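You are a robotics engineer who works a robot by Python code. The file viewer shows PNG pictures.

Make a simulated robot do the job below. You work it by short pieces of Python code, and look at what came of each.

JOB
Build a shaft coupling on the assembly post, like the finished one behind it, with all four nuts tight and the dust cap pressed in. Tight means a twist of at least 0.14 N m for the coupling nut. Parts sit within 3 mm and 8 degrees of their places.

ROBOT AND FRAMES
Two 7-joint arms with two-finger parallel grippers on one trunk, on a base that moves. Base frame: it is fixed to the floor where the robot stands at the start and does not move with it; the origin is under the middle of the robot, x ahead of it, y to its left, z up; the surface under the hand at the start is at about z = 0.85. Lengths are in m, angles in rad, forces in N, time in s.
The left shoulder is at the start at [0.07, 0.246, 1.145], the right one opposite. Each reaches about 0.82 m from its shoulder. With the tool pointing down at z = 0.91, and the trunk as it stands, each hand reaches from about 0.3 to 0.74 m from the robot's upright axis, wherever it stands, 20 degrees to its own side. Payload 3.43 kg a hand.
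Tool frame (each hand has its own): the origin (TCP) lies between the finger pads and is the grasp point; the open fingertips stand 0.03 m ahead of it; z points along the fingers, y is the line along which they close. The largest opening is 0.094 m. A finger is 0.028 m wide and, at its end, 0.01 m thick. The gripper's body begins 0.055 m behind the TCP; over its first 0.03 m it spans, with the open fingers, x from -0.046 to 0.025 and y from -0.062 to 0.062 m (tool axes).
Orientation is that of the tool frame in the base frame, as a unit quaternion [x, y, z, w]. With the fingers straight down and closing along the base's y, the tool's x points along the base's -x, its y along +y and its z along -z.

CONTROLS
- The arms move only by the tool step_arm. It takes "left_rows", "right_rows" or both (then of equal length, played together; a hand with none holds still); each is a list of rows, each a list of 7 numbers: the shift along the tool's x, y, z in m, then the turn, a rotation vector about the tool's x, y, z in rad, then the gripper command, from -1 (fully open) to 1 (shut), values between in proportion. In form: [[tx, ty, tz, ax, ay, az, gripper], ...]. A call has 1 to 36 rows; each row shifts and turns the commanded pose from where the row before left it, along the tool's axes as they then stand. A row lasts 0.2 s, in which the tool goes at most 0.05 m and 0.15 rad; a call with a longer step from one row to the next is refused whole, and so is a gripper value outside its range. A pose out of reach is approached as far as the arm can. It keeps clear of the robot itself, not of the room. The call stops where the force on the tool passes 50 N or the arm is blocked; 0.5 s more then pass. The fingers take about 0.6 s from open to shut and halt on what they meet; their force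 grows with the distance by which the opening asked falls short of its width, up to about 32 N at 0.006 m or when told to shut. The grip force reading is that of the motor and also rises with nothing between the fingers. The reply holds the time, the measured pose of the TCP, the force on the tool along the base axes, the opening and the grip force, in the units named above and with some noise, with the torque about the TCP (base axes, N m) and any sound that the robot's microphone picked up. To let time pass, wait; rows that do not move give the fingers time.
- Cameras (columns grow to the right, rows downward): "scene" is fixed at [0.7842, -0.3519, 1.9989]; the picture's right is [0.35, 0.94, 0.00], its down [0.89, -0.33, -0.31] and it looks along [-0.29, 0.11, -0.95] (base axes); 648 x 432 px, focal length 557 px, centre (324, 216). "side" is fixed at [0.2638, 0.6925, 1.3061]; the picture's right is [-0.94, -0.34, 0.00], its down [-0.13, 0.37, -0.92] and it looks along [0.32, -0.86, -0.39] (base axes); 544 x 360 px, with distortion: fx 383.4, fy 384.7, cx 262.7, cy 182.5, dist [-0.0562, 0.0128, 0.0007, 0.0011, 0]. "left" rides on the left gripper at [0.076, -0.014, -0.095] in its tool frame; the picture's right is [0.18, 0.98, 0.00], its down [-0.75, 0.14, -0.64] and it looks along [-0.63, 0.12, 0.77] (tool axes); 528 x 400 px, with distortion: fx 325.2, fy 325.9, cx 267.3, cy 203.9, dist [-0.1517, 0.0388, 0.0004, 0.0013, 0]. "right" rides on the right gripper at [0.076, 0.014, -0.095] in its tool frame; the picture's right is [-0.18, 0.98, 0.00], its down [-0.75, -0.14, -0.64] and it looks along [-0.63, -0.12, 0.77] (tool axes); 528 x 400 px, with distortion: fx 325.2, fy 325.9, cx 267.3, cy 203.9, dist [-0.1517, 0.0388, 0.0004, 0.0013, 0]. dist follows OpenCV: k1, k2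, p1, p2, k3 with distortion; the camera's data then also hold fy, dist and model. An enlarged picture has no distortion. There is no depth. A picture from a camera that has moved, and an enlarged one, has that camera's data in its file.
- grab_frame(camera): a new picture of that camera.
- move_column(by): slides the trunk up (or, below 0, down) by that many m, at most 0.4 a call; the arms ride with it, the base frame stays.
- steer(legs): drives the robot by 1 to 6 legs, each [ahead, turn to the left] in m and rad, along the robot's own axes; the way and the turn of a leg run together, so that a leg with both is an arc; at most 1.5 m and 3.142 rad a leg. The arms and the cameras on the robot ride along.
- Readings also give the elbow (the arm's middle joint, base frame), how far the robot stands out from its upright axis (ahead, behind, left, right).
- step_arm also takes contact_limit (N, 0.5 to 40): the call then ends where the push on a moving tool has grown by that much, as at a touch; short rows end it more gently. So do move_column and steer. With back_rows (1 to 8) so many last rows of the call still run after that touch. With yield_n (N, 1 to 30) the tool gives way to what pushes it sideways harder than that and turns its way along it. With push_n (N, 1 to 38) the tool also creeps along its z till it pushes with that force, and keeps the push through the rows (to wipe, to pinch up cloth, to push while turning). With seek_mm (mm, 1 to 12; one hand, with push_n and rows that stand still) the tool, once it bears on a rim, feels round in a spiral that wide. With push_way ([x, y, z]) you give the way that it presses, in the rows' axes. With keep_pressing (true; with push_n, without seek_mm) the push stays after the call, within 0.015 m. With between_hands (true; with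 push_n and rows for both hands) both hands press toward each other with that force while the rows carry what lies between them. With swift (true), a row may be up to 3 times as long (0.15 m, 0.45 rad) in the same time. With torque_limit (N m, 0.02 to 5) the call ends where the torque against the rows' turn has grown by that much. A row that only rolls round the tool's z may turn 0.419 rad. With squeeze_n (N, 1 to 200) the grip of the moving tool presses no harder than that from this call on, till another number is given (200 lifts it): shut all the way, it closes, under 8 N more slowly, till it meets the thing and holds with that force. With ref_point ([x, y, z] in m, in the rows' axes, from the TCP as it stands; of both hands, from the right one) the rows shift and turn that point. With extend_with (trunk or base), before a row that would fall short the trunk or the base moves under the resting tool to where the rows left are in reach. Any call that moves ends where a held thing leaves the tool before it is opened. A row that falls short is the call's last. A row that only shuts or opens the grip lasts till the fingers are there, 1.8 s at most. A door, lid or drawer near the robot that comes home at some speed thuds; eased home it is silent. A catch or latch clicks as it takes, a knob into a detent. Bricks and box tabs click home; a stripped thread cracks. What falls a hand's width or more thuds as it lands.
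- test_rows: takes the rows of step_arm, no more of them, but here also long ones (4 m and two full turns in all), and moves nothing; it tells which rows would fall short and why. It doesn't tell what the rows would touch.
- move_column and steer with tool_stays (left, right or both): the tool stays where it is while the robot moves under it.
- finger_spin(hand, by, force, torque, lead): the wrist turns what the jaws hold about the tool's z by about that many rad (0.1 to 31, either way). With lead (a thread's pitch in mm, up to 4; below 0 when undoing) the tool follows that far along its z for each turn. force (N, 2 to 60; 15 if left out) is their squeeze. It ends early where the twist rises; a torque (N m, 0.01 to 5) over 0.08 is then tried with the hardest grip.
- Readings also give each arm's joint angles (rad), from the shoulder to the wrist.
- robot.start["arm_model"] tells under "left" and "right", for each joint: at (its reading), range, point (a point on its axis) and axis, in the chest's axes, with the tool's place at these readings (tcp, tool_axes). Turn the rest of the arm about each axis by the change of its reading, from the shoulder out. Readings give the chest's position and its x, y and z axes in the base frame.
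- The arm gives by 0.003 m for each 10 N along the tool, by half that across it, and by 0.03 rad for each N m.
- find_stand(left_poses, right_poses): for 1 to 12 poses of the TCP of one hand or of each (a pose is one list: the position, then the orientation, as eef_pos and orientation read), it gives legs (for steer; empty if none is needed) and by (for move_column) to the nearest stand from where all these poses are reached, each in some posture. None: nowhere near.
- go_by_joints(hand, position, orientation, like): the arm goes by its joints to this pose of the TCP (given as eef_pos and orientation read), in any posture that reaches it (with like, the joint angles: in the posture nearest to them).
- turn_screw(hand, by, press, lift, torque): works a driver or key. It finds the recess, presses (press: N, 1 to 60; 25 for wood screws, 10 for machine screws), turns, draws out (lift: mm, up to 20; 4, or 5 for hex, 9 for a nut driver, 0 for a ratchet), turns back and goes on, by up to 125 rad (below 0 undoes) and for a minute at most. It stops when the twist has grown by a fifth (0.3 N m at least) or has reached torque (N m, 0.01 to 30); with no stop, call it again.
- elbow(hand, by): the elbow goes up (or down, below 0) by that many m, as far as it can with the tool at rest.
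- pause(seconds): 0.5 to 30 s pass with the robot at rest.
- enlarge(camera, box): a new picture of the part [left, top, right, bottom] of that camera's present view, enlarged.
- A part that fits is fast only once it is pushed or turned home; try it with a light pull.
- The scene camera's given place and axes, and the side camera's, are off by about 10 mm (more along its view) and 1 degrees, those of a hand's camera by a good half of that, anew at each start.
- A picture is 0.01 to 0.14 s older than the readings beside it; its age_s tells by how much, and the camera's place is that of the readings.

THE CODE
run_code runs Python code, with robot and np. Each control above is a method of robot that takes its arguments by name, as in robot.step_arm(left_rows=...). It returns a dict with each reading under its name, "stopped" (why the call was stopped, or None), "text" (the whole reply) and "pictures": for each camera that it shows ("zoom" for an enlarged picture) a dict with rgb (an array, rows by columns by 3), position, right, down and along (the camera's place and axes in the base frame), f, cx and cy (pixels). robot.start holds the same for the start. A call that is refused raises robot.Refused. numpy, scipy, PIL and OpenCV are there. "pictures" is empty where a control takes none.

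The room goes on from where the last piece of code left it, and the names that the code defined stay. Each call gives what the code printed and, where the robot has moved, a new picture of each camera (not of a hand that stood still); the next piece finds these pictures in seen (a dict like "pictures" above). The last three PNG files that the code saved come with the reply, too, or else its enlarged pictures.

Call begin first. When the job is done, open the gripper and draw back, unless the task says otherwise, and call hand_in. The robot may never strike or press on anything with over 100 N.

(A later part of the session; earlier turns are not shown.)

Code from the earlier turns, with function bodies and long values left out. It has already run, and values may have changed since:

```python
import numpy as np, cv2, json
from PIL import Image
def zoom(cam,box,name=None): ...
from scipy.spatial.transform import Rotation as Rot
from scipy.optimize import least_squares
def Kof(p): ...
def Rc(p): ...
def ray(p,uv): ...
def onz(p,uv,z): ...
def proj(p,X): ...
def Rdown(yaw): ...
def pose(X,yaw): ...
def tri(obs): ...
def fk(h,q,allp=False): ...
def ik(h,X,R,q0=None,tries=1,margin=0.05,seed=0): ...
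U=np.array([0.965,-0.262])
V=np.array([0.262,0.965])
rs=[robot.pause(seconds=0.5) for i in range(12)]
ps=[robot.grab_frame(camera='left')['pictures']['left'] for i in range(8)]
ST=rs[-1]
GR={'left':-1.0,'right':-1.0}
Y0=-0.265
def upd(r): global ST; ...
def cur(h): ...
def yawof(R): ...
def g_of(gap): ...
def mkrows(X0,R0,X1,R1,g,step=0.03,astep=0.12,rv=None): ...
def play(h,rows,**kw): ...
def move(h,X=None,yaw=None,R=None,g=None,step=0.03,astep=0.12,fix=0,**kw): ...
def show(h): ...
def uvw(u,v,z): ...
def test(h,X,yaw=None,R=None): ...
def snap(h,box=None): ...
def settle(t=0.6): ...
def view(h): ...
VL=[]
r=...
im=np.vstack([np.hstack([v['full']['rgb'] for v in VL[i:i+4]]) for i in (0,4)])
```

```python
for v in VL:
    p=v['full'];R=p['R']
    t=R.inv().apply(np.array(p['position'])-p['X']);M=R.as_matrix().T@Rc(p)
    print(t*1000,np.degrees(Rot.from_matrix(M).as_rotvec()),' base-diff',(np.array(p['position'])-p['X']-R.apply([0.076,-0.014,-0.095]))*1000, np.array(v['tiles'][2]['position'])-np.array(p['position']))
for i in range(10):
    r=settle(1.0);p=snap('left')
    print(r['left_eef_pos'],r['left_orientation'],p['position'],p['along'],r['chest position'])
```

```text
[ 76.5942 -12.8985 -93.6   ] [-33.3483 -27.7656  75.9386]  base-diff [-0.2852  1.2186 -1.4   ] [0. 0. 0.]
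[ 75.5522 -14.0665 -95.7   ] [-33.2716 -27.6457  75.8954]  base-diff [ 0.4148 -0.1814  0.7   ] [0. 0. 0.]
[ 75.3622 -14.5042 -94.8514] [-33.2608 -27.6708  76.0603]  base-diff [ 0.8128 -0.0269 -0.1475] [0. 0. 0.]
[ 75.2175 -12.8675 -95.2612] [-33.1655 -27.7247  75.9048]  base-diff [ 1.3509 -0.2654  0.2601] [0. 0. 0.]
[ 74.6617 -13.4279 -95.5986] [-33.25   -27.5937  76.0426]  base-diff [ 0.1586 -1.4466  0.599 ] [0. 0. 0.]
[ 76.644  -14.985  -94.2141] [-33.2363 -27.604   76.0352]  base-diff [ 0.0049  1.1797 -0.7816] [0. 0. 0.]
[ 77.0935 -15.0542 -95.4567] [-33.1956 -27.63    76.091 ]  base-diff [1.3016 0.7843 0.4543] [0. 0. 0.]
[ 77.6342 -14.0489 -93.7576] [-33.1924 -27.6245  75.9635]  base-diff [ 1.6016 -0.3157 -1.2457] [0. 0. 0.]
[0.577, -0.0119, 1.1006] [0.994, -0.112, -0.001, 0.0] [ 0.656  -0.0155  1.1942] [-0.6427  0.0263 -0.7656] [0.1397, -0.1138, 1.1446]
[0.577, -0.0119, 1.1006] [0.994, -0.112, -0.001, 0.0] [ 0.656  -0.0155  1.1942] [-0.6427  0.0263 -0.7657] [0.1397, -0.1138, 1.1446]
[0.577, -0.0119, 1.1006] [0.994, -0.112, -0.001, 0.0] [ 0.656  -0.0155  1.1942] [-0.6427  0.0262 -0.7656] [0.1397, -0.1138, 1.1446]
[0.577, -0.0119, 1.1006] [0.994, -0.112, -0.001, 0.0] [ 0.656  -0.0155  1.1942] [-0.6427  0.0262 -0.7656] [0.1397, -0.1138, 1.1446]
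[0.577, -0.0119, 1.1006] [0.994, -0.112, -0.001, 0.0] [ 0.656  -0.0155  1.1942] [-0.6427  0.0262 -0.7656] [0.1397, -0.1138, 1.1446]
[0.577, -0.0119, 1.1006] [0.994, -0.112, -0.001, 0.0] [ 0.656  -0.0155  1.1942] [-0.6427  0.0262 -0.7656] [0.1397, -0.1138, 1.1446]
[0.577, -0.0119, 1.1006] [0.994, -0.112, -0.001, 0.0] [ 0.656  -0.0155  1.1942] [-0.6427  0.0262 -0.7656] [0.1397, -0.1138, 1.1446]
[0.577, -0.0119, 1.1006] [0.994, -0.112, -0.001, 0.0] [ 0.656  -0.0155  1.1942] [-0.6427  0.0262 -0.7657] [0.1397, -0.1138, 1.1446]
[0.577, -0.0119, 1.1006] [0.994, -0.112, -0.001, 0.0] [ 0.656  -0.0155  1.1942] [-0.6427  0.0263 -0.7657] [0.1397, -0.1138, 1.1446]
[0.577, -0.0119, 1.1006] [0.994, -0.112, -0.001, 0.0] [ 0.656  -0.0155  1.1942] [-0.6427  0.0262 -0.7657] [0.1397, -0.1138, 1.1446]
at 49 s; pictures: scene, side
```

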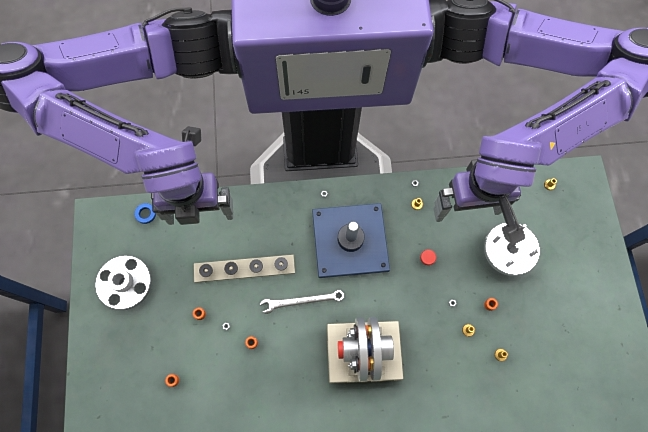

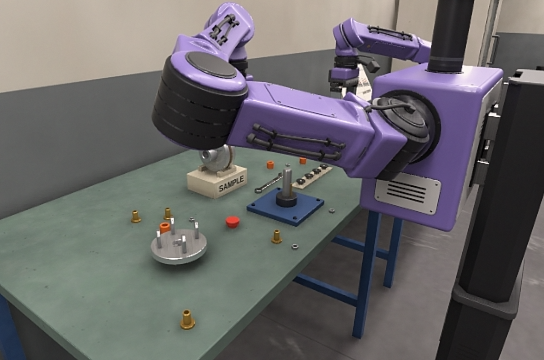

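```python
def ortho(p,c,z,half,res,ang=None):
    # image x = +v (left of robot -> right), image y = +u (away from robot -> down); like the scene camera
    hx,hy=(half,half) if np.isscalar(half) else half
    nx=int(round(2*hx/res));ny=int(round(2*hy/res))
    a=(np.arange(nx)-(nx-1)/2)*res;b=(np.arange(ny)-(ny-1)/2)*res
    A,B=np.meshgrid(a,b)
    XY=np.array(c[:2])+A[...,None]*V+B[...,None]*U
    X=np.concatenate([XY,np.full(A.shape+(1,),z)],-1).reshape(-1,3)
    cc=(X-np.array(p['position']))@Rc(p)
    x=cc[:,0]/cc[:,2];y=cc[:,1]/cc[:,2]
    if p.get('dist') is not None:
        k1,k2,p1,p2,k3=p['dist'];r2=x*x+y*y;s=1+k1*r2+k2*r2*r2+k3*r2**3
        x,y=x*s+2*p1*x*y+p2*(r2+2*x*x),y*s+p1*(r2+2*y*y)+2*p2*x*y
    mx=(p['f']*x+p['cx']).reshape(A.shape).astype(np.float32);my=(p.get('fy',p['f'])*y+p['cy']).reshape(A.shape).astype(np.float32)
    mx[(cc[:,2]<=0).reshape(A.shape)]=-100
    return cv2.remap(np.ascontiguousarray(p['rgb']),mx,my,cv2.INTER_CUBIC,borderValue=0)
U=np.array([np.cos(Y0),np.sin(Y0)]);V=np.array([-np.sin(Y0),np.cos(Y0)])
def o2w(c,px,shape,res):
    return np.array(c[:2])+(px[0]-(shape[1]-1)/2)*res*V+(px[1]-(shape[0]-1)/2)*res*U
c=uvw(0.56,0.13,0.85)
ims=[ortho(v['full'],c,0.85,0.2,0.001) for v in VL]
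im=np.vstack([np.hstack(ims[i:i+4]) for i in (0,4)])
Image.fromarray(im).save('a.png')
Image.fromarray(VL[1]['tiles'][0]['rgb']).save('b.png')
```

```text
at 49 s; pictures: a.png, b.png
```

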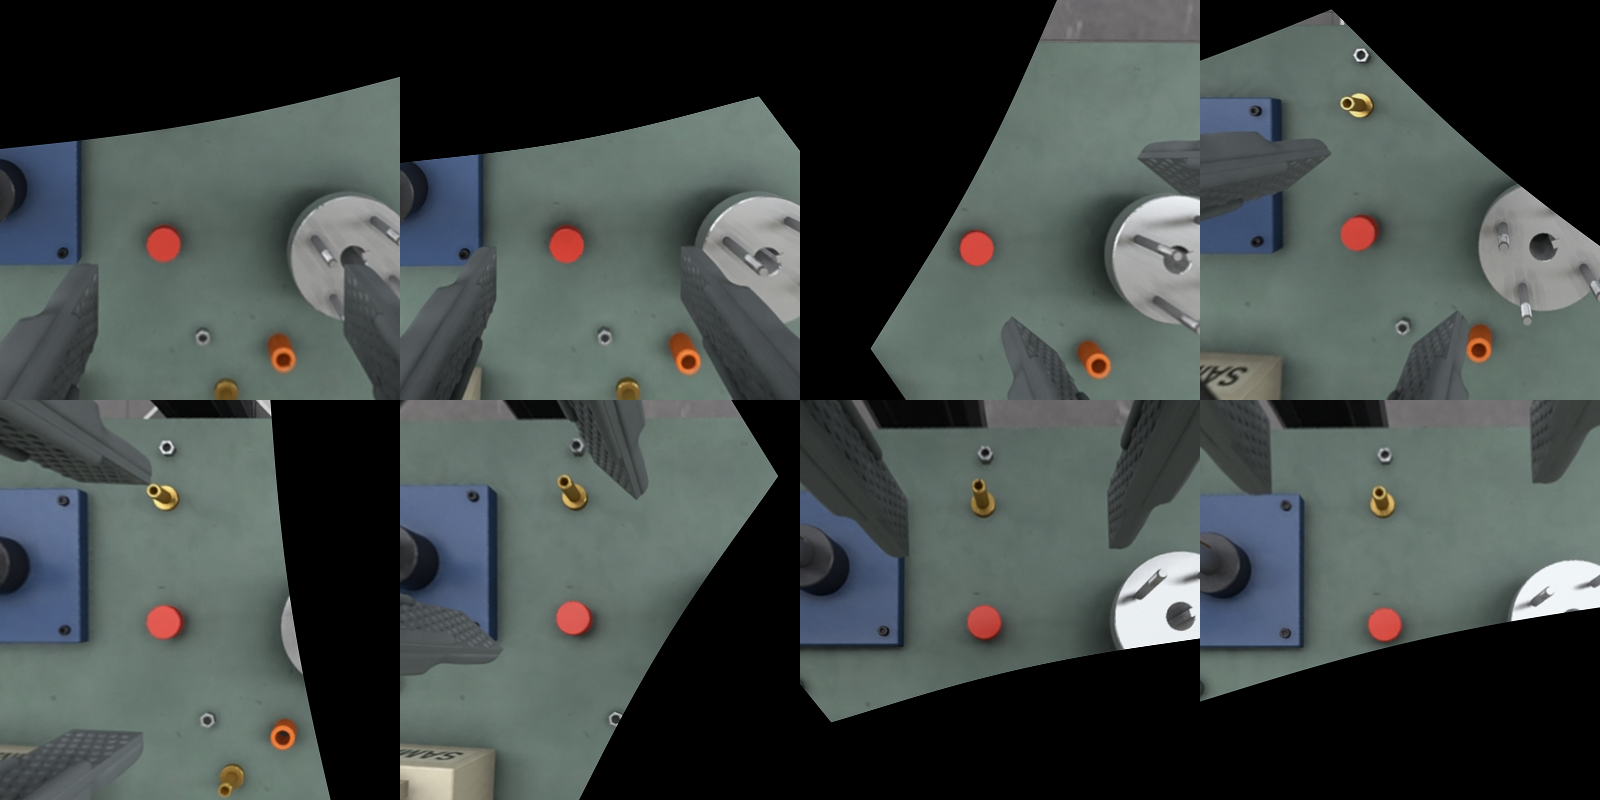

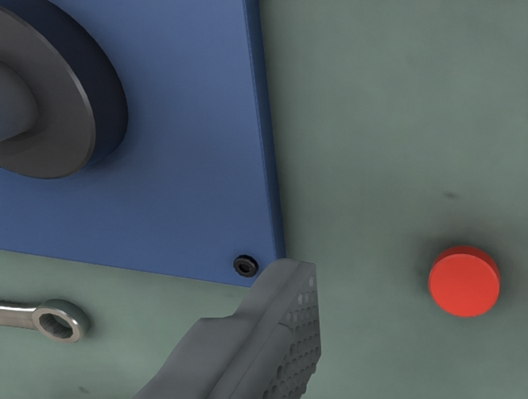

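```python
NOMT={'left':np.array([0.076,-0.014,-0.095]),'right':np.array([0.076,0.014,-0.095])}
CAL={'left':np.zeros(6),'right':np.zeros(6)}
def cor(p,cal=None):
    q=dict(p)
    cal=CAL[p['hand']] if cal is None else cal
    R=Rot.from_matrix(Rc(p)).as_matrix()
    q['position']=np.array(p['position'])+R@cal[:3]
    R2=R@Rot.from_rotvec(cal[3:6]).as_matrix()
    q['right'],q['down'],q['along']=R2.T
    return q
man={'spot':{0:(153,202),1:(155,203),2:(161,203),3:(155,193),4:(160,185),5:(167,186),6:(175,193),7:(176,194)},
'cap':{0:(163,245),1:(166,246),2:(176,249),3:(157,234),4:(163,222),5:(172,218),6:(184,221),7:(184,224)},
'n3':{0:(202,338),1:(204,338),3:(202,327),4:(207,320),5:(215,319)},
'n2':{3:(161,55),4:(166,47),5:(177,45),6:(185,53),7:(184,55)},
'A':{3:(55,111),4:(63,101),5:(73,96),7:(85,106)},
'B':{0:(63,253),1:(64,253),3:(57,241),4:(64,230),6:(84,231),7:(85,233)},
'b':{0:(283,360),1:(288,362),2:(298,366),3:(278,350),4:(282,337)}}
def ba(obs,cal0,prior=(0.01,0.02),sig=0.0003,loss='soft_l1'):
    # obs: list of tracks, each list of (p,uv)
    rays=[[(np.array(p['position']),Rot.from_matrix(Rc(p)).as_matrix(),Rc(p).T@ray(p,uv)[0]) for p,uv in t] for t in obs]
    def f(x,ret=False):
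        dR=Rot.from_rotvec(x[3:6]).as_matrix();res=[];Xs=[]
        for t in rays:
            os_=[o+R@x[:3] for o,R,d in t];ds=[R@dR@d for o,R,d in t];ds=[d/np.linalg.norm(d) for d in ds]
            Ms=[np.eye(3)-np.outer(d,d) for d in ds]
            X=np.linalg.solve(sum(Ms),sum(M@o for M,o in zip(Ms,os_)));Xs.append(X)
            res.append(np.array([M@(X-o) for M,o in zip(Ms,os_)]))
        if ret: return Xs,res
        return np.r_[np.concatenate(res).ravel()/sig,x[:3]/prior[0],x[3:6]/prior[1]]
    s=least_squares(f,cal0,loss=loss,x_scale=0.001)
    Xs,res=f(s.x,True)
    cov=np.linalg.inv(s.jac.T@s.jac)
    return s.x,Xs,res,np.sqrt(np.diag(cov))
c=uvw(0.56,0.13,0.85)
obs=[[(VL[i]['full'],proj(VL[i]['full'],np.r_[o2w(c,px,(400,400),0.001),0.85])) for i,px in d.items()] for d in man.values()]
x,Xs,res,sd=ba(obs,np.zeros(6),sig=0.0007)
print(x,sd)
for k,X,e in zip(man,Xs,res): print(k,X,np.linalg.norm(e,axis=1)*1000)
CAL['left']=x
zt=Xs[0][2]
def enh(im,s1=1.0,s2=8,gain=8):
    g=im.astype(np.float32).mean(2)
    return np.clip(128+gain*(cv2.GaussianBlur(g,(0,0),s1)-cv2.GaussianBlur(g,(0,0),s2)),0,255).astype(np.uint8)
ims=[enh(ortho(cor(v['full']),c,zt,0.2,0.001)) for v in VL]
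im=np.vstack([np.hstack(ims[i:i+4]) for i in (0,4)])
Image.fromarray(im).save('a.png')
```

```text
[ 0.0072 -0.0052  0.0007 -0.0034  0.012   0.0038] [0.0012 0.0068 0.0081 0.0033 0.0057 0.0073]
spot [ 0.5629 -0.0545  0.8458] [0.7228 1.5938 4.355  1.3716 0.9191 1.0744 0.7734 1.8451]
cap [ 0.5995 -0.0516  0.865 ] [0.4216 0.35   0.5143 0.3887 0.2972 0.2267 0.8679 0.813 ]
n3 [ 0.7029 -0.0414  0.8521] [0.2612 0.3051 0.4514 0.6483 0.4398]
n2 [ 0.4356 -0.0095  0.8523] [0.2454 1.2375 1.8236 1.0393 1.584 ]
A [ 0.4642 -0.1146  0.8619] [0.3576 0.414  1.5903 1.1391]
B [ 0.5826 -0.1461  0.8616] [0.4543 0.5541 0.3134 0.8367 0.7629 0.7773]
b [0.7329 0.0293 0.8661] [0.0577 0.7846 0.2377 0.3638 0.7246]
at 49 s; pictures: a.png
```

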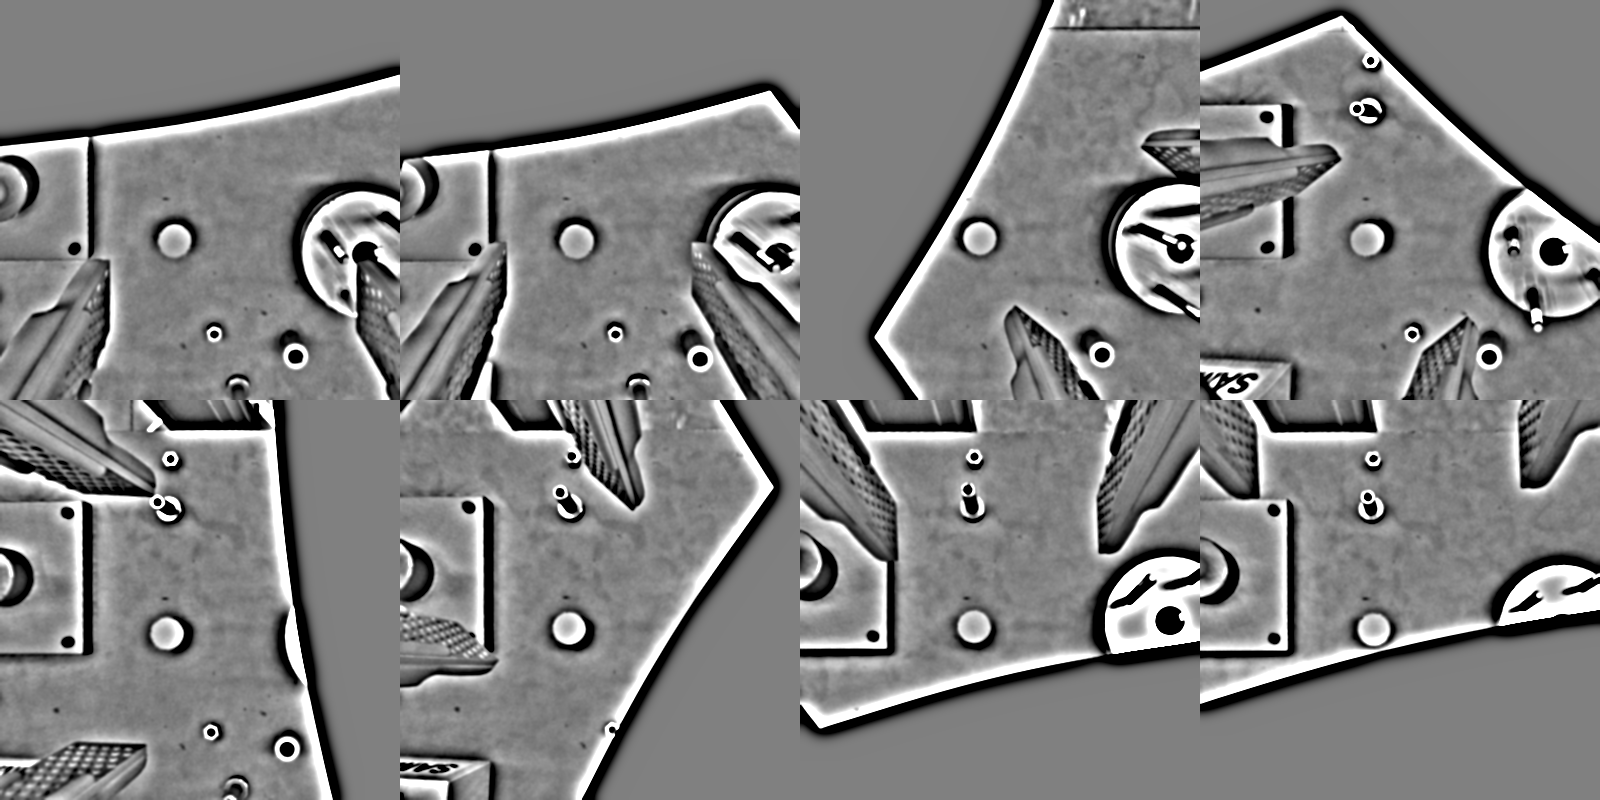

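```python
def Rtilt(yaw,tu=0,tv=0):
    # tu>0 tips the fingers toward +u, tv>0 toward +v
    return Rot.from_rotvec(-tu*np.r_[V,0]+tv*np.r_[U,0])*Rdown(yaw)
def okpath(h,X,R):
    t=test(h,X,R=R)['text']
    if not t.startswith('every'): print('skip',h,X,t[:300]);return False
    return True
for (u,v,z,dy,tu,tv) in [(0.58,0.16,1.05,-2.4,-0.3,0),(0.58,0.14,1.04,-1.6,0,0.45),(0.56,0.2,1.04,-1.0,0,-0.35),(0.58,0.16,1.03,0,-0.45,0),(0.52,0.16,1.04,0,0.3,0),(0.52,0.14,1.04,0,0,0.4),(0.52,0.18,1.04,0,0,-0.4)]:
    R=Rtilt(Y0+dy,tu,tv);X=uvw(u,v,z)
    if not okpath('left',X,R): continue
    r=move('left',X,R=R)
    if r['stopped']: break
    VL.append(view('left'));show('left')
move('left',uvw(0.52,0.2,1.08),Y0)
VR=[]
for (u,v,z,dy,tu,tv) in [(0.52,-0.33,1.08,0,0,0),(0.58,-0.33,1.0,0,0,0),(0.58,-0.33,1.02,-0.9,0,0),(0.58,-0.35,1.02,0.9,0,0),(0.6,-0.36,1.06,1.6,0,0),(0.62,-0.33,1.02,2.3,0,0),(0.63,-0.33,1.02,3.1,0,0),(0.6,-0.33,1.1,3.1,0,0),
   (0.62,-0.33,1.05,2.4,-0.3,0),(0.62,-0.3,1.04,1.6,0,-0.45),(0.6,-0.38,1.04,1.0,0,0.35),(0.62,-0.33,1.03,0,-0.45,0),(0.54,-0.33,1.04,0,0.3,0),(0.56,-0.31,1.04,0,0,-0.4),(0.56,-0.35,1.04,0,0,0.4)]:
    R=Rtilt(Y0+dy,tu,tv);X=uvw(u,v,z)
    if not okpath('right',X,R): continue
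    r=move('right',X,R=R)
    if r['stopped']: break
    VR.append(view('right'));show('right')
move('right',uvw(0.52,-0.33,1.08),Y0)
def mosaic(ims,n):
    ims=list(ims)
    while len(ims)%n: ims.append(np.zeros_like(ims[0]))
    return np.vstack([np.hstack(ims[i:i+n]) for i in range(0,len(ims),n)])
cR=uvw(0.62,-0.33,0.85)
Image.fromarray(mosaic([ortho(v['full'],cR,0.847,0.2,0.001) for v in VR],4)).save('a.png')
print(len(VL),len(VR))
```

```text
left X [0.6007 0.0024 1.0502] yaw -2.69 zax [-0.2809  0.0767 -0.9567] F [0.7, 0.6, -0.6] T [0.03, -0.03, 0.02] gap 0.094 gf 0.0 q [2.128, 1.002, 1.183, 1.929, -0.283, -2.168, -0.744] chestz 1.1428
left X [ 0.5977 -0.0165  1.0402] yaw -1.858 zax [ 0.1076  0.4204 -0.9009] F [-0.5, 0.1, 0.3] T [-0.03, 0.02, 0.02] gap 0.094 gf 0.1 q [2.363, 0.702, 0.935, 2.087, -0.572, -2.051, 0.243] chestz 1.1449
left X [0.5927 0.0467 1.0386] yaw -1.292 zax [-0.0867 -0.3317 -0.9394] F [0.2, -0.3, -0.5] T [-0.02, -0.01, 0.01] gap 0.094 gf 0.0 q [2.44, 1.48, 0.911, 2.189, -0.585, -1.768, 0.262] chestz 1.1449
left X [0.6011 0.0022 1.0305] yaw -0.267 zax [-0.4203  0.121  -0.8993] F [-0.5, 0.5, 0.4] T [-0.03, -0.01, 0.03] gap 0.094 gf 0.1 q [2.4, 0.766, 0.703, 1.838, -0.133, -1.943, 1.33] chestz 1.1458
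skip left [0.5438 0.0182 1.04  ] left hand would fall short: row 6 (row 6: joint 4 at its end (1 is at the shoulder); short by 0.006 m and 0.052 rad; the last pose is in reach with the trunk moved by -0.05 m; with extend_with the robot looks for a place from which the rows are in reach)
left X [ 0.5391 -0.0018  1.0399] yaw -0.264 zax [ 0.0985  0.369  -0.9242] F [0.1, -0.1, 0.3] T [0.0, -0.03, 0.03] gap 0.094 gf 0.1 q [2.681, 0.668, 0.723, 2.311, -0.538, -1.765, 1.723] chestz 1.1445
left X [0.5492 0.0394 1.0415] yaw -0.271 zax [-0.0998 -0.3704 -0.9235] F [-0.1, -0.1, -0.3] T [-0.01, 0.03, -0.01] gap 0.094 gf 0.0 q [2.674, 1.609, 0.719, 2.34, -0.574, -1.805, 1.356] chestz 1.1459
right X [ 0.4143 -0.4538  1.0809] yaw -0.265 zax [ 0.0049 -0.0087 -0.9999] F [-0.3, -0.1, -0.8] T [0.02, -0.01, 0.01] gap 0.0938 gf 0.1 q [2.276, 1.279, 1.264, 2.297, -0.45, -2.133, 1.735] chestz 1.1456
right X [ 0.4747 -0.4691  0.9998] yaw -0.267 zax [-0.0057  0.0028 -1.    ] F [-0.1, -0.6, -0.5] T [0.01, 0.03, 0.02] gap 0.0938 gf 0.2 q [2.046, 1.169, 1.189, 2.143, -0.798, -1.848, 1.504] chestz 1.1456
right X [ 0.4728 -0.4693  1.0196] yaw -1.159 zax [ 0.0011  0.0017 -1.    ] F [0.1, 0.5, -0.7] T [0.0, 0.01, -0.03] gap 0.0938 gf 0.1 q [2.18, 1.159, 1.101, 2.143, -0.738, -1.847, 2.388] chestz 1.1469
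right X [ 0.466  -0.4909  1.0187] yaw 0.63 zax [-0.0006  0.0019 -1.    ] F [-1.4, -0.1, -0.5] T [-0.03, 0.01, 0.0] gap 0.0938 gf 0.0 q [1.993, 1.243, 1.316, 2.136, -0.726, -1.986, 0.625] chestz 1.1429
right X [ 0.4842 -0.5033  1.0596] yaw 1.335 zax [ 0.  0. -1.] F [-0.2, 0.7, 0.3] T [-0.02, 0.0, 0.01] gap 0.0938 gf 0.0 q [1.946, 1.192, 1.456, 2.018, -0.611, -2.133, -0.044] chestz 1.146
right X [ 0.5138 -0.4808  1.0197] yaw 2.036 zax [ 0.0068 -0.0042 -1.    ] F [0.4, -0.3, -0.2] T [0.01, 0.02, 0.0] gap 0.0938 gf 0.0 q [1.735, 1.094, 1.562, 1.979, -0.766, -2.049, -0.737] chestz 1.1479
right X [ 0.5211 -0.4852  1.0204] yaw 2.832 zax [-0.0026 -0.0036 -1.    ] F [0.7, 1.4, -0.1] T [0.01, 0.0, 0.0] gap 0.0938 gf 0.1 q [1.641, 1.072, 1.672, 1.939, -0.754, -2.119, -1.508] chestz 1.1477
right X [ 0.4957 -0.4775  1.0992] yaw 2.841 zax [ 0.0006  0.004  -1.    ] F [0.4, -0.7, 0.1] T [0.04, 0.0, 0.0] gap 0.0938 gf 0.0 q [1.85, 1.089, 1.67, 1.963, -0.456, -2.32, -1.347] chestz 1.1477
right X [ 0.5096 -0.4795  1.0507] yaw 2.157 zax [-0.2841  0.0706 -0.9562] F [0.4, -0.6, -0.3] T [-0.04, -0.04, 0.0] gap 0.0938 gf 0.0 q [1.93, 0.941, 1.363, 1.74, -0.286, -2.32, -0.744] chestz 1.1482
right X [ 0.519  -0.4517  1.0412] yaw 1.321 zax [-0.1208 -0.4157 -0.9015] F [-0.2, 0.4, -0.3] T [0.02, 0.06, 0.01] gap 0.0938 gf 0.0 q [2.176, 0.702, 1.08, 1.923, -0.614, -2.183, 0.227] chestz 1.1454
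right X [ 0.4809 -0.5224  1.0387] yaw 0.767 zax [ 0.0876  0.3357 -0.9379] F [0.6, 0.4, -1.1] T [-0.01, 0.0, 0.01] gap 0.0938 gf 0.0 q [2.147, 1.367, 1.15, 1.963, -0.557, -1.778, 0.112] chestz 1.1454
right X [ 0.512  -0.4815  1.0303] yaw -0.26 zax [-0.4161  0.1132 -0.9023] F [-0.4, 0.0, -0.3] T [-0.03, -0.01, 0.0] gap 0.0938 gf 0.0 q [2.236, 0.742, 0.836, 1.621, -0.131, -2.087, 1.314] chestz 1.145
right X [ 0.4349 -0.4596  1.0389] yaw -0.264 zax [ 0.2786 -0.0808 -0.957 ] F [0.2, -0.8, -0.1] T [0.0, 0.0, -0.03] gap 0.0938 gf 0.0 q [2.527, 1.379, 0.895, 2.475, -0.97, -1.766, 1.583] chestz 1.1452
right X [ 0.4582 -0.4475  1.0401] yaw -0.267 zax [-0.0999 -0.3764 -0.9211] F [0.2, -0.1, -0.2] T [-0.01, 0.04, 0.02] gap 0.0938 gf 0.0 q [2.471, 0.775, 0.855, 2.175, -0.607, -1.96, 1.744] chestz 1.1452
right X [ 0.4484 -0.4837  1.041 ] yaw -0.263 zax [ 0.1053  0.3757 -0.9207] F [0.2, -0.1, -0.4] T [0.0, -0.01, 0.02] gap 0.0938 gf 0.0 q [2.41, 1.45, 0.922, 2.152, -0.557, -1.714, 1.182] chestz 1.145
14 15
at 111 s; pictures: scene, left, side, a.png
```

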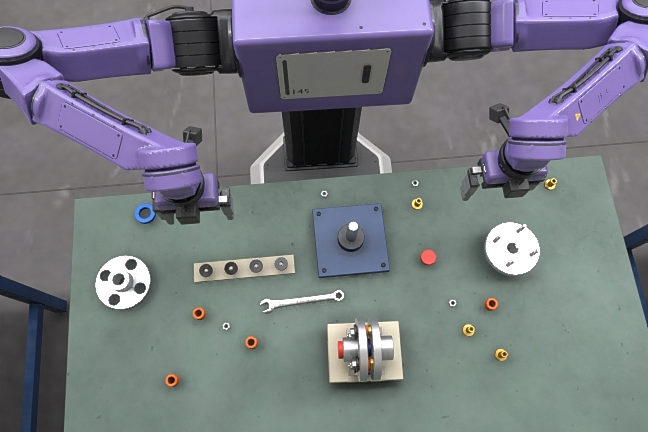

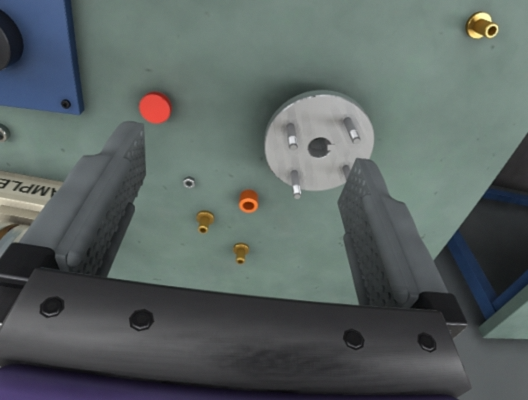

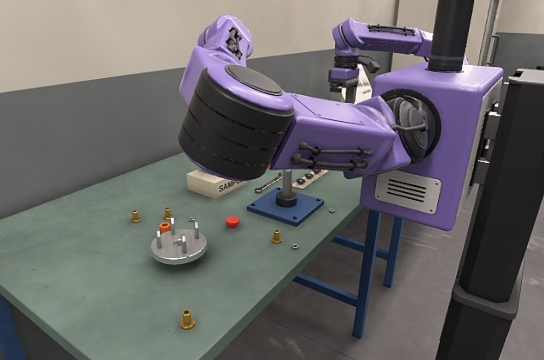

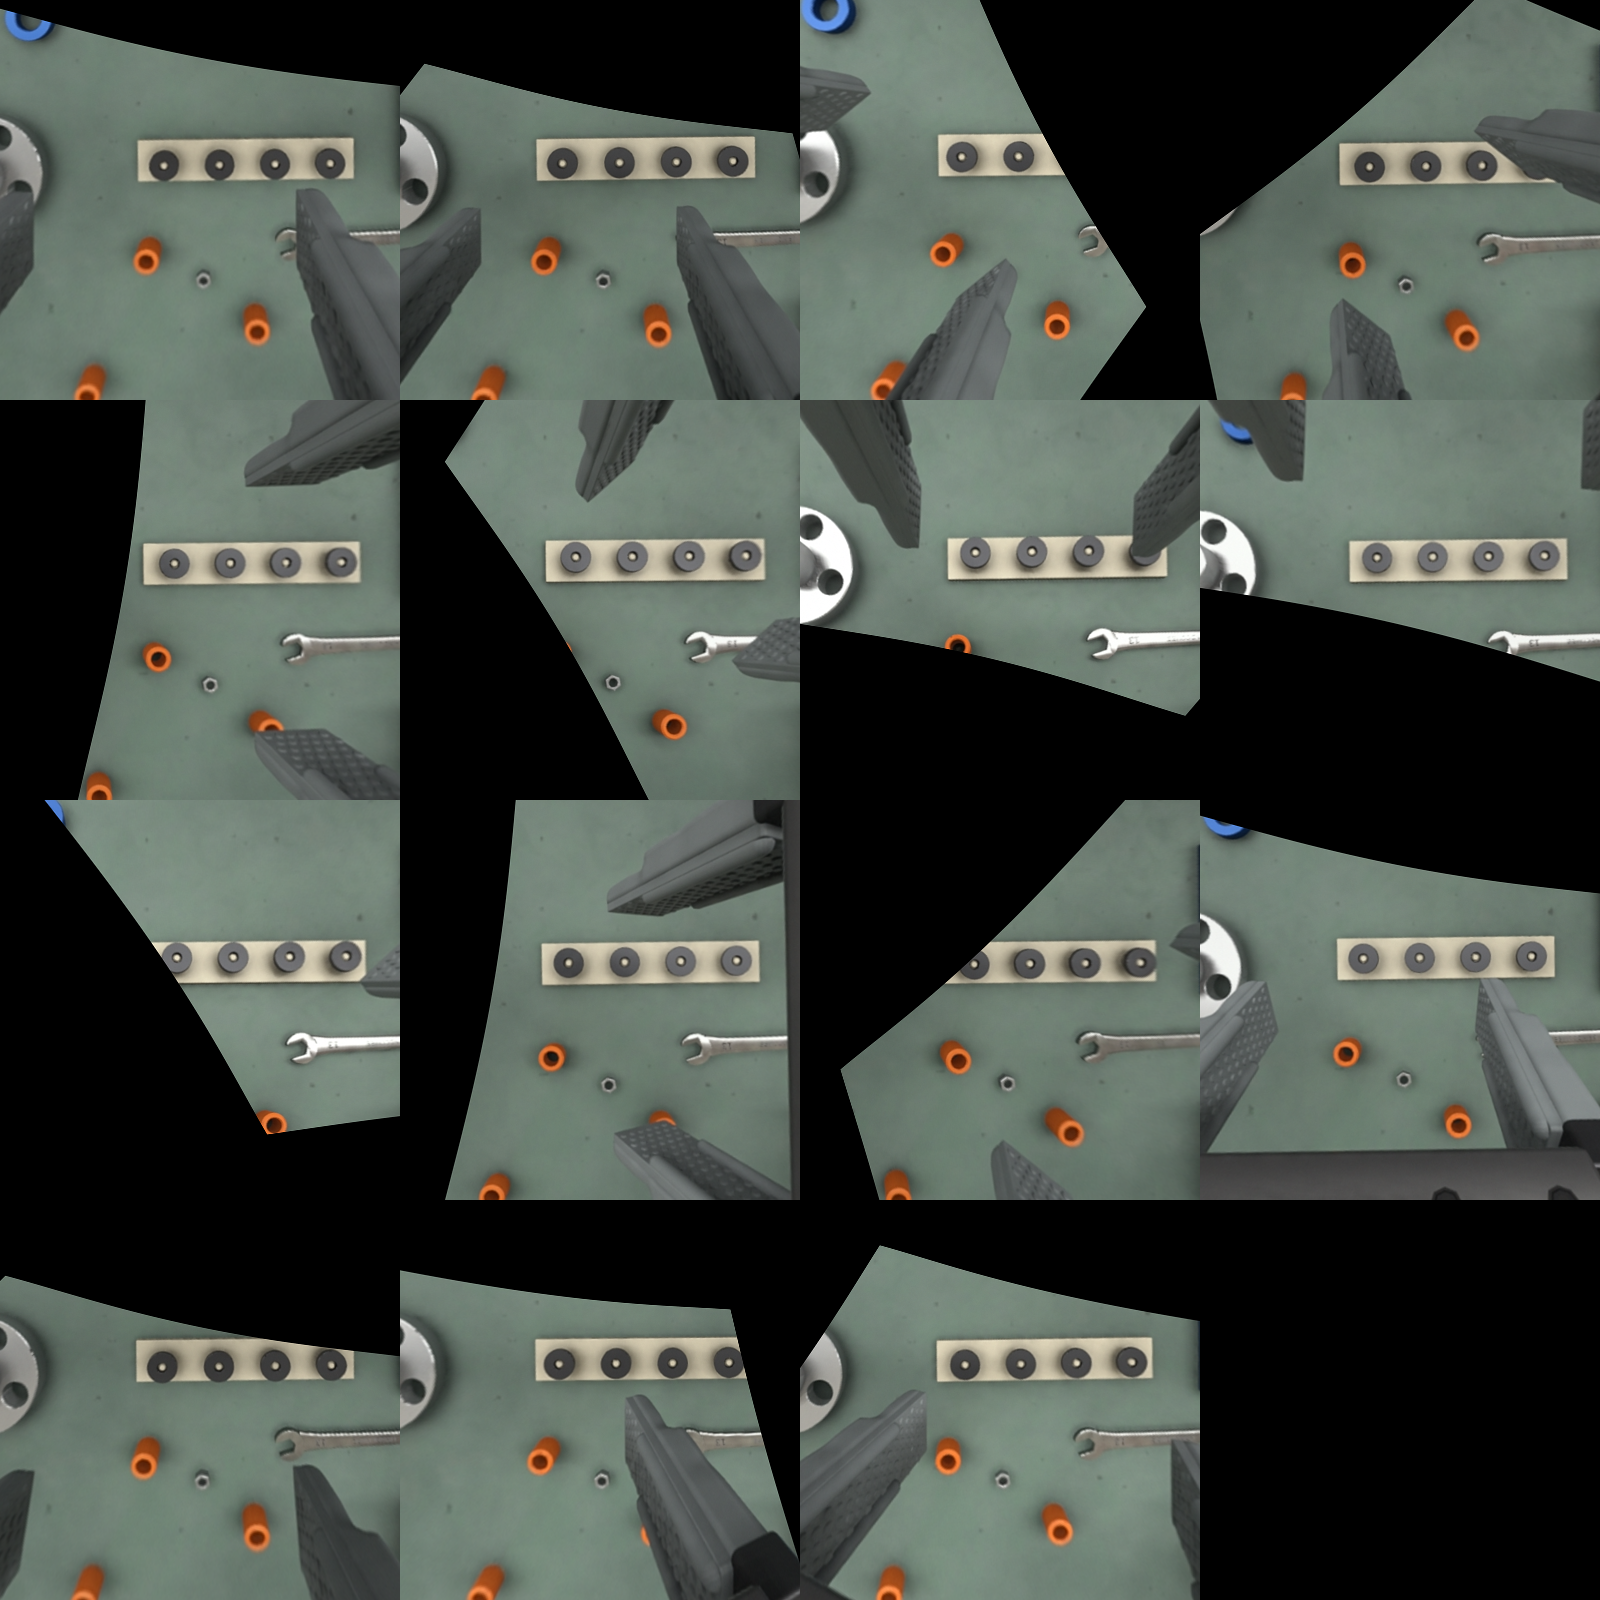

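```python
manR={'w1':{0:(164,165),1:(162,163),2:(161,157),3:(169,167),4:(174,163),5:(175,157),6:(175,152),7:(177,158),8:(177,158),9:(168,163),11:(163,159),12:(162,167),13:(159,164),14:(165,165)},
'w3':{0:(275,164),1:(276,162),3:(281,166),4:(285,162),5:(289,156),6:(289,151),7:(288,156),8:(289,157),9:(280,161),10:(285,164),11:(275,157),12:(275,165),13:(272,163),14:(276,163)},
'n':{0:(203,280),1:(203,280),3:(206,285),4:(210,285),5:(213,282),9:(208,285),10:(207,283),11:(204,279),12:(202,280),13:(202,280),14:(203,280)}}
obs=[[(VR[i]['full'],proj(VR[i]['full'],np.r_[o2w(cR,px,(400,400),0.001),0.847])) for i,px in d.items()] for d in manR.values()]
x,Xs,res,sd=ba(obs,np.zeros(6),sig=0.0007)
print(x,sd)
for k,X,e in zip(manR,Xs,res): print(k,X,np.linalg.norm(e,axis=1)*1000)
CAL['right']=x
from scipy import ndimage as ndi
def spots(p,c,zt,half=0.26,res=0.0005):
    q=cor(p);im=ortho(q,c,zt,half,res).astype(np.float32)
    b=cv2.GaussianBlur(im,(0,0),1.5)
    m=(b[...,1]>b[...,0]*1.07)&(b[...,1]>b[...,2]*1.025)&(b[...,1]>70)
    m=cv2.erode(m.astype(np.uint8),np.ones((27,27),np.uint8))>0
    g=np.log(im.mean(2)+5)
    d=cv2.GaussianBlur(g,(0,0),6)-cv2.GaussianBlur(g,(0,0),2.2)
    pk=(d==ndi.maximum_filter(d,15))&(d>0.018)&m
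    out=[]
    for y,x in zip(*np.nonzero(pk)):
        if min(x,y)<10 or max(x,y)>len(d)-11: continue
        w=np.clip(d[y-8:y+9,x-8:x+9]-0.4*d[y,x],0,None);yy,xx=np.mgrid[-8:9,-8:9]
        XY=o2w(c,(x+(w*xx).sum()/w.sum(),y+(w*yy).sum()/w.sum()),d.shape,res)
        X=np.r_[XY,zt]
        if np.linalg.norm(X-q['position'])<0.45: out.append((XY,proj(q,X),d[y,x]))
    return out
def tracks(VV,c,zt,tol):
    al=[(i,)+s for i,v in enumerate(VV) for s in spots(v['full'],c,zt)]
    from scipy.cluster.hierarchy import fcluster,linkage
    lab=fcluster(linkage(np.array([a[1] for a in al]),'average'),tol,'distance')
    T=[]
    for l in set(lab):
        t=[al[j] for j in np.nonzero(lab==l)[0]]
        ids=[a[0] for a in t];t=[a for a in t if ids.count(a[0])==1]
        if len(t)>=4: T.append(t)
    return T
TR={}
for h,VV,c in(('left',VL,uvw(0.58,0.13,0)),('right',VR,cR)):
    zt=0.847
    for tol in(0.006,0.003,0.002):
        T=tracks(VV,c,zt,tol)
        obs=[[(VV[a[0]]['full'],a[2]) for a in t] for t in T]
        x,Xs,res,sd=ba(obs,CAL[h]);CAL[h]=x;zt=np.median([X[2] for X in Xs])
        e=np.concatenate([np.linalg.norm(r,axis=1) for r in res])
        print(h,len(T),len(e),x,sd,'zt',round(zt,5),'sdz',np.std([X[2] for X in Xs]).round(5),'med err mm',np.median(e)*1000)
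    TR[h]=(T,Xs,res)
    for i in range(len(VV)):
        ee=[r[j] for t,r in zip(T,res) for j,a in enumerate(t) if a[0]==i]
        p=VV[i]['full']
        if ee: print(i,len(ee),np.mean(ee,0)*1000,np.std(ee,0)*1000,'camera-minus-eef',(np.array(p['position'])-p['X']-p['R'].apply(NOMT[h]))*1000)
```

```text
[ 0.0036 -0.0027  0.0036 -0.004   0.0006  0.0166] [0.0013 0.0013 0.0016 0.0043 0.0045 0.0034]
w1 [ 0.4653 -0.4976  0.8628] [1.0861 0.8273 0.6013 0.5034 1.1404 1.4491 0.2173 1.652  0.7853 0.4577 0.8055 0.2567 0.5606 0.8233]
w3 [ 0.4929 -0.3966  0.8628] [0.7169 0.4009 1.1419 1.0911 1.136  0.8668 1.0839 0.3808 0.1121 0.6406 0.3881 0.4749 0.9929 0.8922]
n [ 0.5874 -0.4936  0.8525] [0.2075 0.5406 0.3573 0.1594 0.5179 1.4186 1.4254 0.5529 0.2033 0.441  0.4532]
left 15 122 [ 0.0077 -0.0046 -0.0066 -0.0113  0.0116 -0.0007] [0.0004 0.0004 0.0005 0.0012 0.0012 0.0009] zt 0.84842 sdz 0.00067 med err mm 0.7716526205204972
left 15 121 [ 0.0078 -0.0043 -0.0066 -0.0103  0.0117 -0.001 ] [0.0004 0.0004 0.0005 0.0012 0.0013 0.0009] zt 0.84837 sdz 0.00071 med err mm 0.7554772069265051
left 13 107 [ 0.0069 -0.0038 -0.0069 -0.0086  0.0151 -0.0022] [0.0004 0.0004 0.0005 0.0013 0.0013 0.0009] zt 0.84804 sdz 0.00068 med err mm 0.6834619480584654
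0 7 [-0.1128  0.3768 -0.1091] [0.1342 0.1465 0.1055] camera-minus-eef [-0.2852  1.2186 -1.4   ]
1 11 [ 0.1853 -0.5075  0.1556] [0.204  0.1918 0.1441] camera-minus-eef [ 0.4148 -0.1814  0.7   ]
2 10 [-0.4065  0.1244 -0.1979] [0.1852 0.0993 0.1462] camera-minus-eef [ 0.8128 -0.0269 -0.1475]
3 9 [-0.1901  0.3956 -0.2236] [0.1728 0.1771 0.1278] camera-minus-eef [ 1.3509 -0.2654  0.2601]
4 12 [ 0.4184  0.7884 -0.1745] [0.2621 0.2908 0.1156] camera-minus-eef [ 0.1586 -1.4466  0.599 ]
5 6 [ 0.6789 -0.7438  0.0402] [0.2355 0.2384 0.2185] camera-minus-eef [ 0.0049  1.1797 -0.7816]
6 2 [-0.3776 -0.8214  0.1749] [0.0805 0.0697 0.0311] camera-minus-eef [1.3016 0.7843 0.4543]
7 2 [-0.9459  0.3483  0.3471] [0.0169 0.1548 0.1042] camera-minus-eef [ 1.6016 -0.3157 -1.2457]
8 4 [ 0.675   0.6012 -0.4312] [0.0634 0.1961 0.1381] camera-minus-eef [-0.0954 -0.9518 -0.1885]
9 10 [-0.7151 -0.2299 -0.1542] [0.2201 0.1953 0.2709] camera-minus-eef [0.5978 0.7637 0.1105]
10 11 [-0.5122 -0.5801  0.2262] [0.3339 0.1946 0.1601] camera-minus-eef [0.9415 0.001  1.2389]
11 9 [ 0.0154  0.5832 -0.0529] [0.1738 0.195  0.1133] camera-minus-eef [ 1.0445 -1.325   0.5218]
12 9 [ 0.2401 -0.3653  0.1622] [0.1369 0.184  0.0956] camera-minus-eef [ 0.3058  1.0388 -0.643 ]
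13 5 [ 1.1732 -0.3193  0.7294] [0.0987 0.1687 0.2554] camera-minus-eef [-0.1651 -0.9553 -1.8049]
right 23 167 [ 0.0036 -0.0033  0.0037 -0.0062  0.0008  0.0151] [0.0003 0.0003 0.0004 0.0008 0.0011 0.0008] zt 0.84742 sdz 0.00069 med err mm 0.6160335132619529
right 25 187 [ 0.0036 -0.0035  0.0039 -0.0066  0.0007  0.0155] [0.0003 0.0003 0.0004 0.0008 0.0011 0.0007] zt 0.84751 sdz 0.00065 med err mm 0.6171091426975691
right 23 177 [ 0.0034 -0.0036  0.0041 -0.0068  0.0014  0.0154] [0.0003 0.0003 0.0004 0.0009 0.0011 0.0008] zt 0.84773 sdz 0.00065 med err mm 0.626149790043525
0 13 [-0.2159 -0.4284  0.1194] [0.1512 0.296  0.1405] camera-minus-eef [ 0.0489  1.1688 -2.1629]
1 9 [ 0.5562 -0.1996  0.2153] [0.1014 0.1097 0.1137] camera-minus-eef [-2.0218 -0.7784 -2.6869]
2 13 [ 0.1268  0.0923 -0.152 ] [0.3139 0.1742 0.1626] camera-minus-eef [-0.834   0.1022 -1.5064]
3 9 [-0.1294  0.524   0.2338] [0.1895 0.2915 0.2294] camera-minus-eef [-0.6082  0.4587 -1.8793]
4 11 [ 0.3387 -0.2331 -0.0706] [0.1374 0.2561 0.1297] camera-minus-eef [-0.1623 -1.1604 -2.3   ]
5 15 [ 0.7408  0.0595 -0.289 ] [0.2685 0.1596 0.2408] camera-minus-eef [-1.3374 -1.1973 -0.6556]
6 14 [-0.3746  0.2722  0.2966] [0.2398 0.1733 0.1878] camera-minus-eef [ 0.12   -0.4799 -1.6553]
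7 14 [-0.8259 -0.1673  0.3452] [0.2445 0.2747 0.1276] camera-minus-eef [-0.274  -0.019   0.1017]
8 14 [ 0.2496 -0.4407 -0.3952] [0.2816 0.0862 0.1605] camera-minus-eef [-1.0526 -0.1495 -0.0926]
9 15 [-0.5533 -0.0403 -0.0586] [0.3131 0.2982 0.2728] camera-minus-eef [-0.6122  0.3901 -1.538 ]
10 9 [ 0.7966 -0.5268  0.1158] [0.2914 0.2775 0.3228] camera-minus-eef [-1.1117 -0.8968 -2.5575]
11 14 [-0.2674  0.1586  0.0313] [0.2002 0.2432 0.1531] camera-minus-eef [-0.8266 -0.598  -1.7242]
12 8 [-0.1732 -0.0262 -0.0936] [0.17   0.2213 0.1176] camera-minus-eef [-1.9547  0.0251 -1.101 ]
13 9 [ 0.4272  0.4743 -0.1576] [0.1385 0.1915 0.1216] camera-minus-eef [-1.4513 -0.4474 -1.3467]
14 10 [-0.1793  0.6891 -0.0392] [0.1467 0.2971 0.1385] camera-minus-eef [-0.2035 -0.2509 -1.0625]
at 111 s; pictures: none, as the robot has not moved
```

```python
NOMR={}
for h,VV in(('left',VL),('right',VR)):
    NOMR[h]=Rot.from_matrix([v['full']['R'].as_matrix().T@Rc(v['full']) for v in VV]).mean()
    ts=np.array([v['full']['R'].inv().apply(np.array(v['full']['position'])-v['full']['X']) for v in VV]);print(h,ts.mean(0),ts.std(0))
def blend(p,a,b):
    q=dict(p);h=p['hand']
    Rcam=Rot.from_matrix(Rc(p));Re=p['R']*NOMR[h]
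    Rb=Rcam*Rot.from_rotvec(b*(Rcam.inv()*Re).as_rotvec())
    q['right'],q['down'],q['along']=Rb.as_matrix().T
    q['position']=(1-a)*np.array(p['position'])+a*(p['X']+(Rb*NOMR[h].inv()).apply(NOMT[h]))
    return q
for h,VV in(('left',VL),('right',VR)):
    T=TR[h][0]
    for a,b in[(0,0),(0.3,0),(0.5,0),(0.7,0),(1,0),(1,1),(0.5,0.5),(0,1)]:
        obs=[[(blend(VV[s[0]]['full'],a,b),s[2]) for s in t] for t in T]
        x,Xs,res,sd=ba(obs,CAL[h],loss='linear')
        e=np.concatenate([np.linalg.norm(r,axis=1) for r in res])
        print(h,a,b,x,'zt',np.median([X[2] for X in Xs]).round(5),'rms',np.sqrt((e**2).mean()).round(5))
```

```text
left [ 0.076  -0.0139 -0.0948] [0.0008 0.0007 0.001 ]
right [ 0.0766  0.0141 -0.0936] [0.0009 0.0008 0.0008]
left 0 0 [ 0.0073 -0.0038 -0.0068 -0.0086  0.0134 -0.0016] zt 0.84802 rms 0.00082
left 0.3 0 [ 0.0068 -0.0039 -0.0065 -0.0085  0.0144  0.0001] zt 0.84773 rms 0.00066
left 0.5 0 [ 0.0064 -0.0039 -0.0063 -0.0084  0.0151  0.0012] zt 0.84759 rms 0.00062
left 0.7 0 [ 0.006  -0.004  -0.0061 -0.0083  0.0158  0.0024] zt 0.84745 rms 0.00065
left 1 0 [ 0.0055 -0.004  -0.0058 -0.0081  0.0168  0.004 ] zt 0.84724 rms 0.0008
left 1 1 [ 0.0054 -0.0044 -0.0053 -0.0087  0.0173  0.0032] zt 0.84763 rms 0.00074
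left 0.5 0.5 [ 0.0063 -0.0042 -0.006  -0.0088  0.0154  0.0007] zt 0.8478 rms 0.0005
left 0 1 [ 0.0072 -0.0044 -0.0061 -0.0096  0.0141 -0.003 ] zt 0.84847 rms 0.00069
right 0 0 [ 0.0031 -0.0039  0.0045 -0.0077  0.0025  0.0146] zt 0.84796 rms 0.00071
right 0.3 0 [ 0.0029 -0.004   0.0046 -0.0081  0.0042  0.0129] zt 0.84876 rms 0.00061
right 0.5 0 [ 0.0027 -0.0041  0.0047 -0.0083  0.0053  0.0118] zt 0.84933 rms 0.0006
right 0.7 0 [ 0.0025 -0.0041  0.0048 -0.0086  0.0064  0.0107] zt 0.84985 rms 0.00065
right 1 0 [ 0.0022 -0.0042  0.0049 -0.0089  0.0081  0.0091] zt 0.85062 rms 0.00079
right 1 1 [ 0.0026 -0.0037  0.0047 -0.0074  0.0071  0.0086] zt 0.85062 rms 0.00088
right 0.5 0.5 [ 0.0029 -0.0038  0.0046 -0.0074  0.0047  0.0114] zt 0.84934 rms 0.00055
right 0 1 [ 0.0037 -0.0031  0.0043 -0.0054  0.0011  0.0134] zt 0.84803 rms 0.00066
at 111 s; pictures: none, as the robot has not moved
```

```python
def meanpose(p):
    # average of the two noisy sources -> tool pose
    h=p['hand'];Rcam=Rot.from_matrix(Rc(p));Rt1=Rcam*NOMR[h].inv();Rt2=p['R']
    Rt=Rt1*Rot.from_rotvec(0.5*(Rt1.inv()*Rt2).as_rotvec())
    X1=np.array(p['position'])-Rt.apply(NOMT[h])
    return 0.5*(X1+p['X']),Rt
def camray(p,uv): return ray(p,uv)@Rc(p)
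from scipy.sparse import lil_matrix
def fullba(sets):
    # sets: {h:(views,tracks)}
    hs=list(sets);x0=[];idx={};n=0
    for h in hs:
        VV,T=sets[h];idx[h]=(n,n+6,n+6+6*len(VV));n+=6+6*len(VV)+2*len(T)
        x0+=list(CAL[h])+[0]*(6*len(VV))+list(np.array([np.mean([a[1] for a in t],0) for t in T]).ravel())
    x0+=[0.848]*len(hs)
    pre={}
    for h in hs:
        VV,T=sets[h];mp=[meanpose(v['full']) for v in VV]
        pre[h]=(np.array([m[0] for m in mp]),Rot.concatenate([m[1] for m in mp]),np.array([a[0] for t in T for a in t]),np.array([j for j,t in enumerate(T) for a in t]),np.array([camray(VV[a[0]]['full'],a[2])[0] for t in T for a in t]))
    def f(x,ret=False):
        out=[];info={}
        for k,h in enumerate(hs):
            VV,T=sets[h];i0,i1,i2=idx[h];cal=x[i0:i1];d=x[i1:i2].reshape(-1,6);Lm=x[i2:i2+2*len(T)].reshape(-1,2);zt=x[-len(hs)+k]
            X,R,vi,li,cr=pre[h]
            X=X+d[:,:3];R=Rot.from_rotvec(d[:,3:])*R
            o=X+R.apply(NOMT[h]+NOMR[h].apply(cal[:3]));Rk=R*NOMR[h]*Rot.from_rotvec(cal[3:])
            c=Rk[vi].inv().apply(np.c_[Lm[li],np.full(len(li),zt)]-o[vi])
            e=(c[:,:2]/c[:,2:]-cr[:,:2]/cr[:,2:])*325
            out+=[e.ravel()/0.15,d[:,:3].ravel()/0.0004,d[:,3:].ravel()/0.0008]
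            info[h]=(cal,d,Lm,zt,e)
        if ret: return info
        return np.concatenate(out)
    s=least_squares(f,np.array(x0),x_scale=0.001,loss='soft_l1',max_nfev=40)
    cov=np.linalg.inv(s.jac.T@s.jac)
    return f(s.x,True),{h:np.sqrt(np.diag(cov))[idx[h][0]:idx[h][1]] for h in hs}
info,sd=fullba({'left':(VL,TR['left'][0]),'right':(VR,TR['right'][0])})
HE={}
for h in info:
    cal,d,Lm,zt,e=info[h];print(h,cal,sd[h],'zt',zt,'px rms',np.sqrt((e**2).mean()),'pose sd',d.std(0))
    HE[h]=(NOMT[h]+NOMR[h].apply(cal[:3]),NOMR[h]*Rot.from_rotvec(cal[3:]));print(HE[h][0])
def campic(p,X=None,R=None):
    q=dict(p);h=p['hand']
    if X is None: X,R=meanpose(p) if 'TX' not in p else (p['TX'],p['TR'])
    q['position']=X+R.apply(HE[h][0]);q['right'],q['down'],q['along']=(R*HE[h][1]).as_matrix().T
    q['TX'],q['TR']=X,R
    return q
def toolpic(p): return campic(p,np.zeros(3),Rot.identity())
def draw(im,q,pts3,col=(255,0,0),closed=True,sc=1):
    uv=proj(q,pts3).reshape(-1,2);uv=(uv+0.5)*sc-0.5
    cv2.polylines(im,[np.round(uv*16).astype(np.int32)],closed,col,1,cv2.LINE_AA,4)
def up(im,sc): return cv2.resize(np.ascontiguousarray(im),None,fx=sc,fy=sc,interpolation=cv2.INTER_CUBIC)
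ims=[]
for h in('left','right'):
    for sg in(-1,1):
        q=toolpic(snap(h));uv=proj(q,[0,sg*0.047,0.025])
        p=toolpic(snap(h,[uv[0]-66,uv[1]-50,uv[0]+66,uv[1]+50]));im=up(p['rgb'],1)
        draw(im,p,[[0.014,sg*0.047,0],[0.014,sg*0.047,0.03],[-0.014,sg*0.047,0.03],[-0.014,sg*0.047,0]])
        draw(im,p,[[0.014,sg*0.047,0.03],[0.014,sg*0.057,0.03],[0.014,sg*0.057,0]],(255,255,0),False)
        ims.append(im)
Image.fromarray(up(mosaic(ims,2),1.5)).save('a.png')
```

```text
left [ 0.0071 -0.0046 -0.0061 -0.0106  0.0129  0.0006] [0.0004 0.0005 0.0011 0.0008 0.0015 0.0018] zt 0.8485285813326195 px rms 0.12349229338040281 pose sd [0.0004 0.0003 0.0004 0.0002 0.0003 0.0006]
[ 0.0847 -0.0084 -0.0967]
right [ 0.0028 -0.0027  0.0046 -0.005   0.0056  0.0105] [0.0002 0.0005 0.0009 0.0005 0.001  0.0013] zt 0.8500359435035684 px rms 0.17342416122583365 pose sd [0.0004 0.0003 0.0003 0.0003 0.0004 0.0006]
[ 0.0746  0.0166 -0.0897]
at 111 s; pictures: a.png
```

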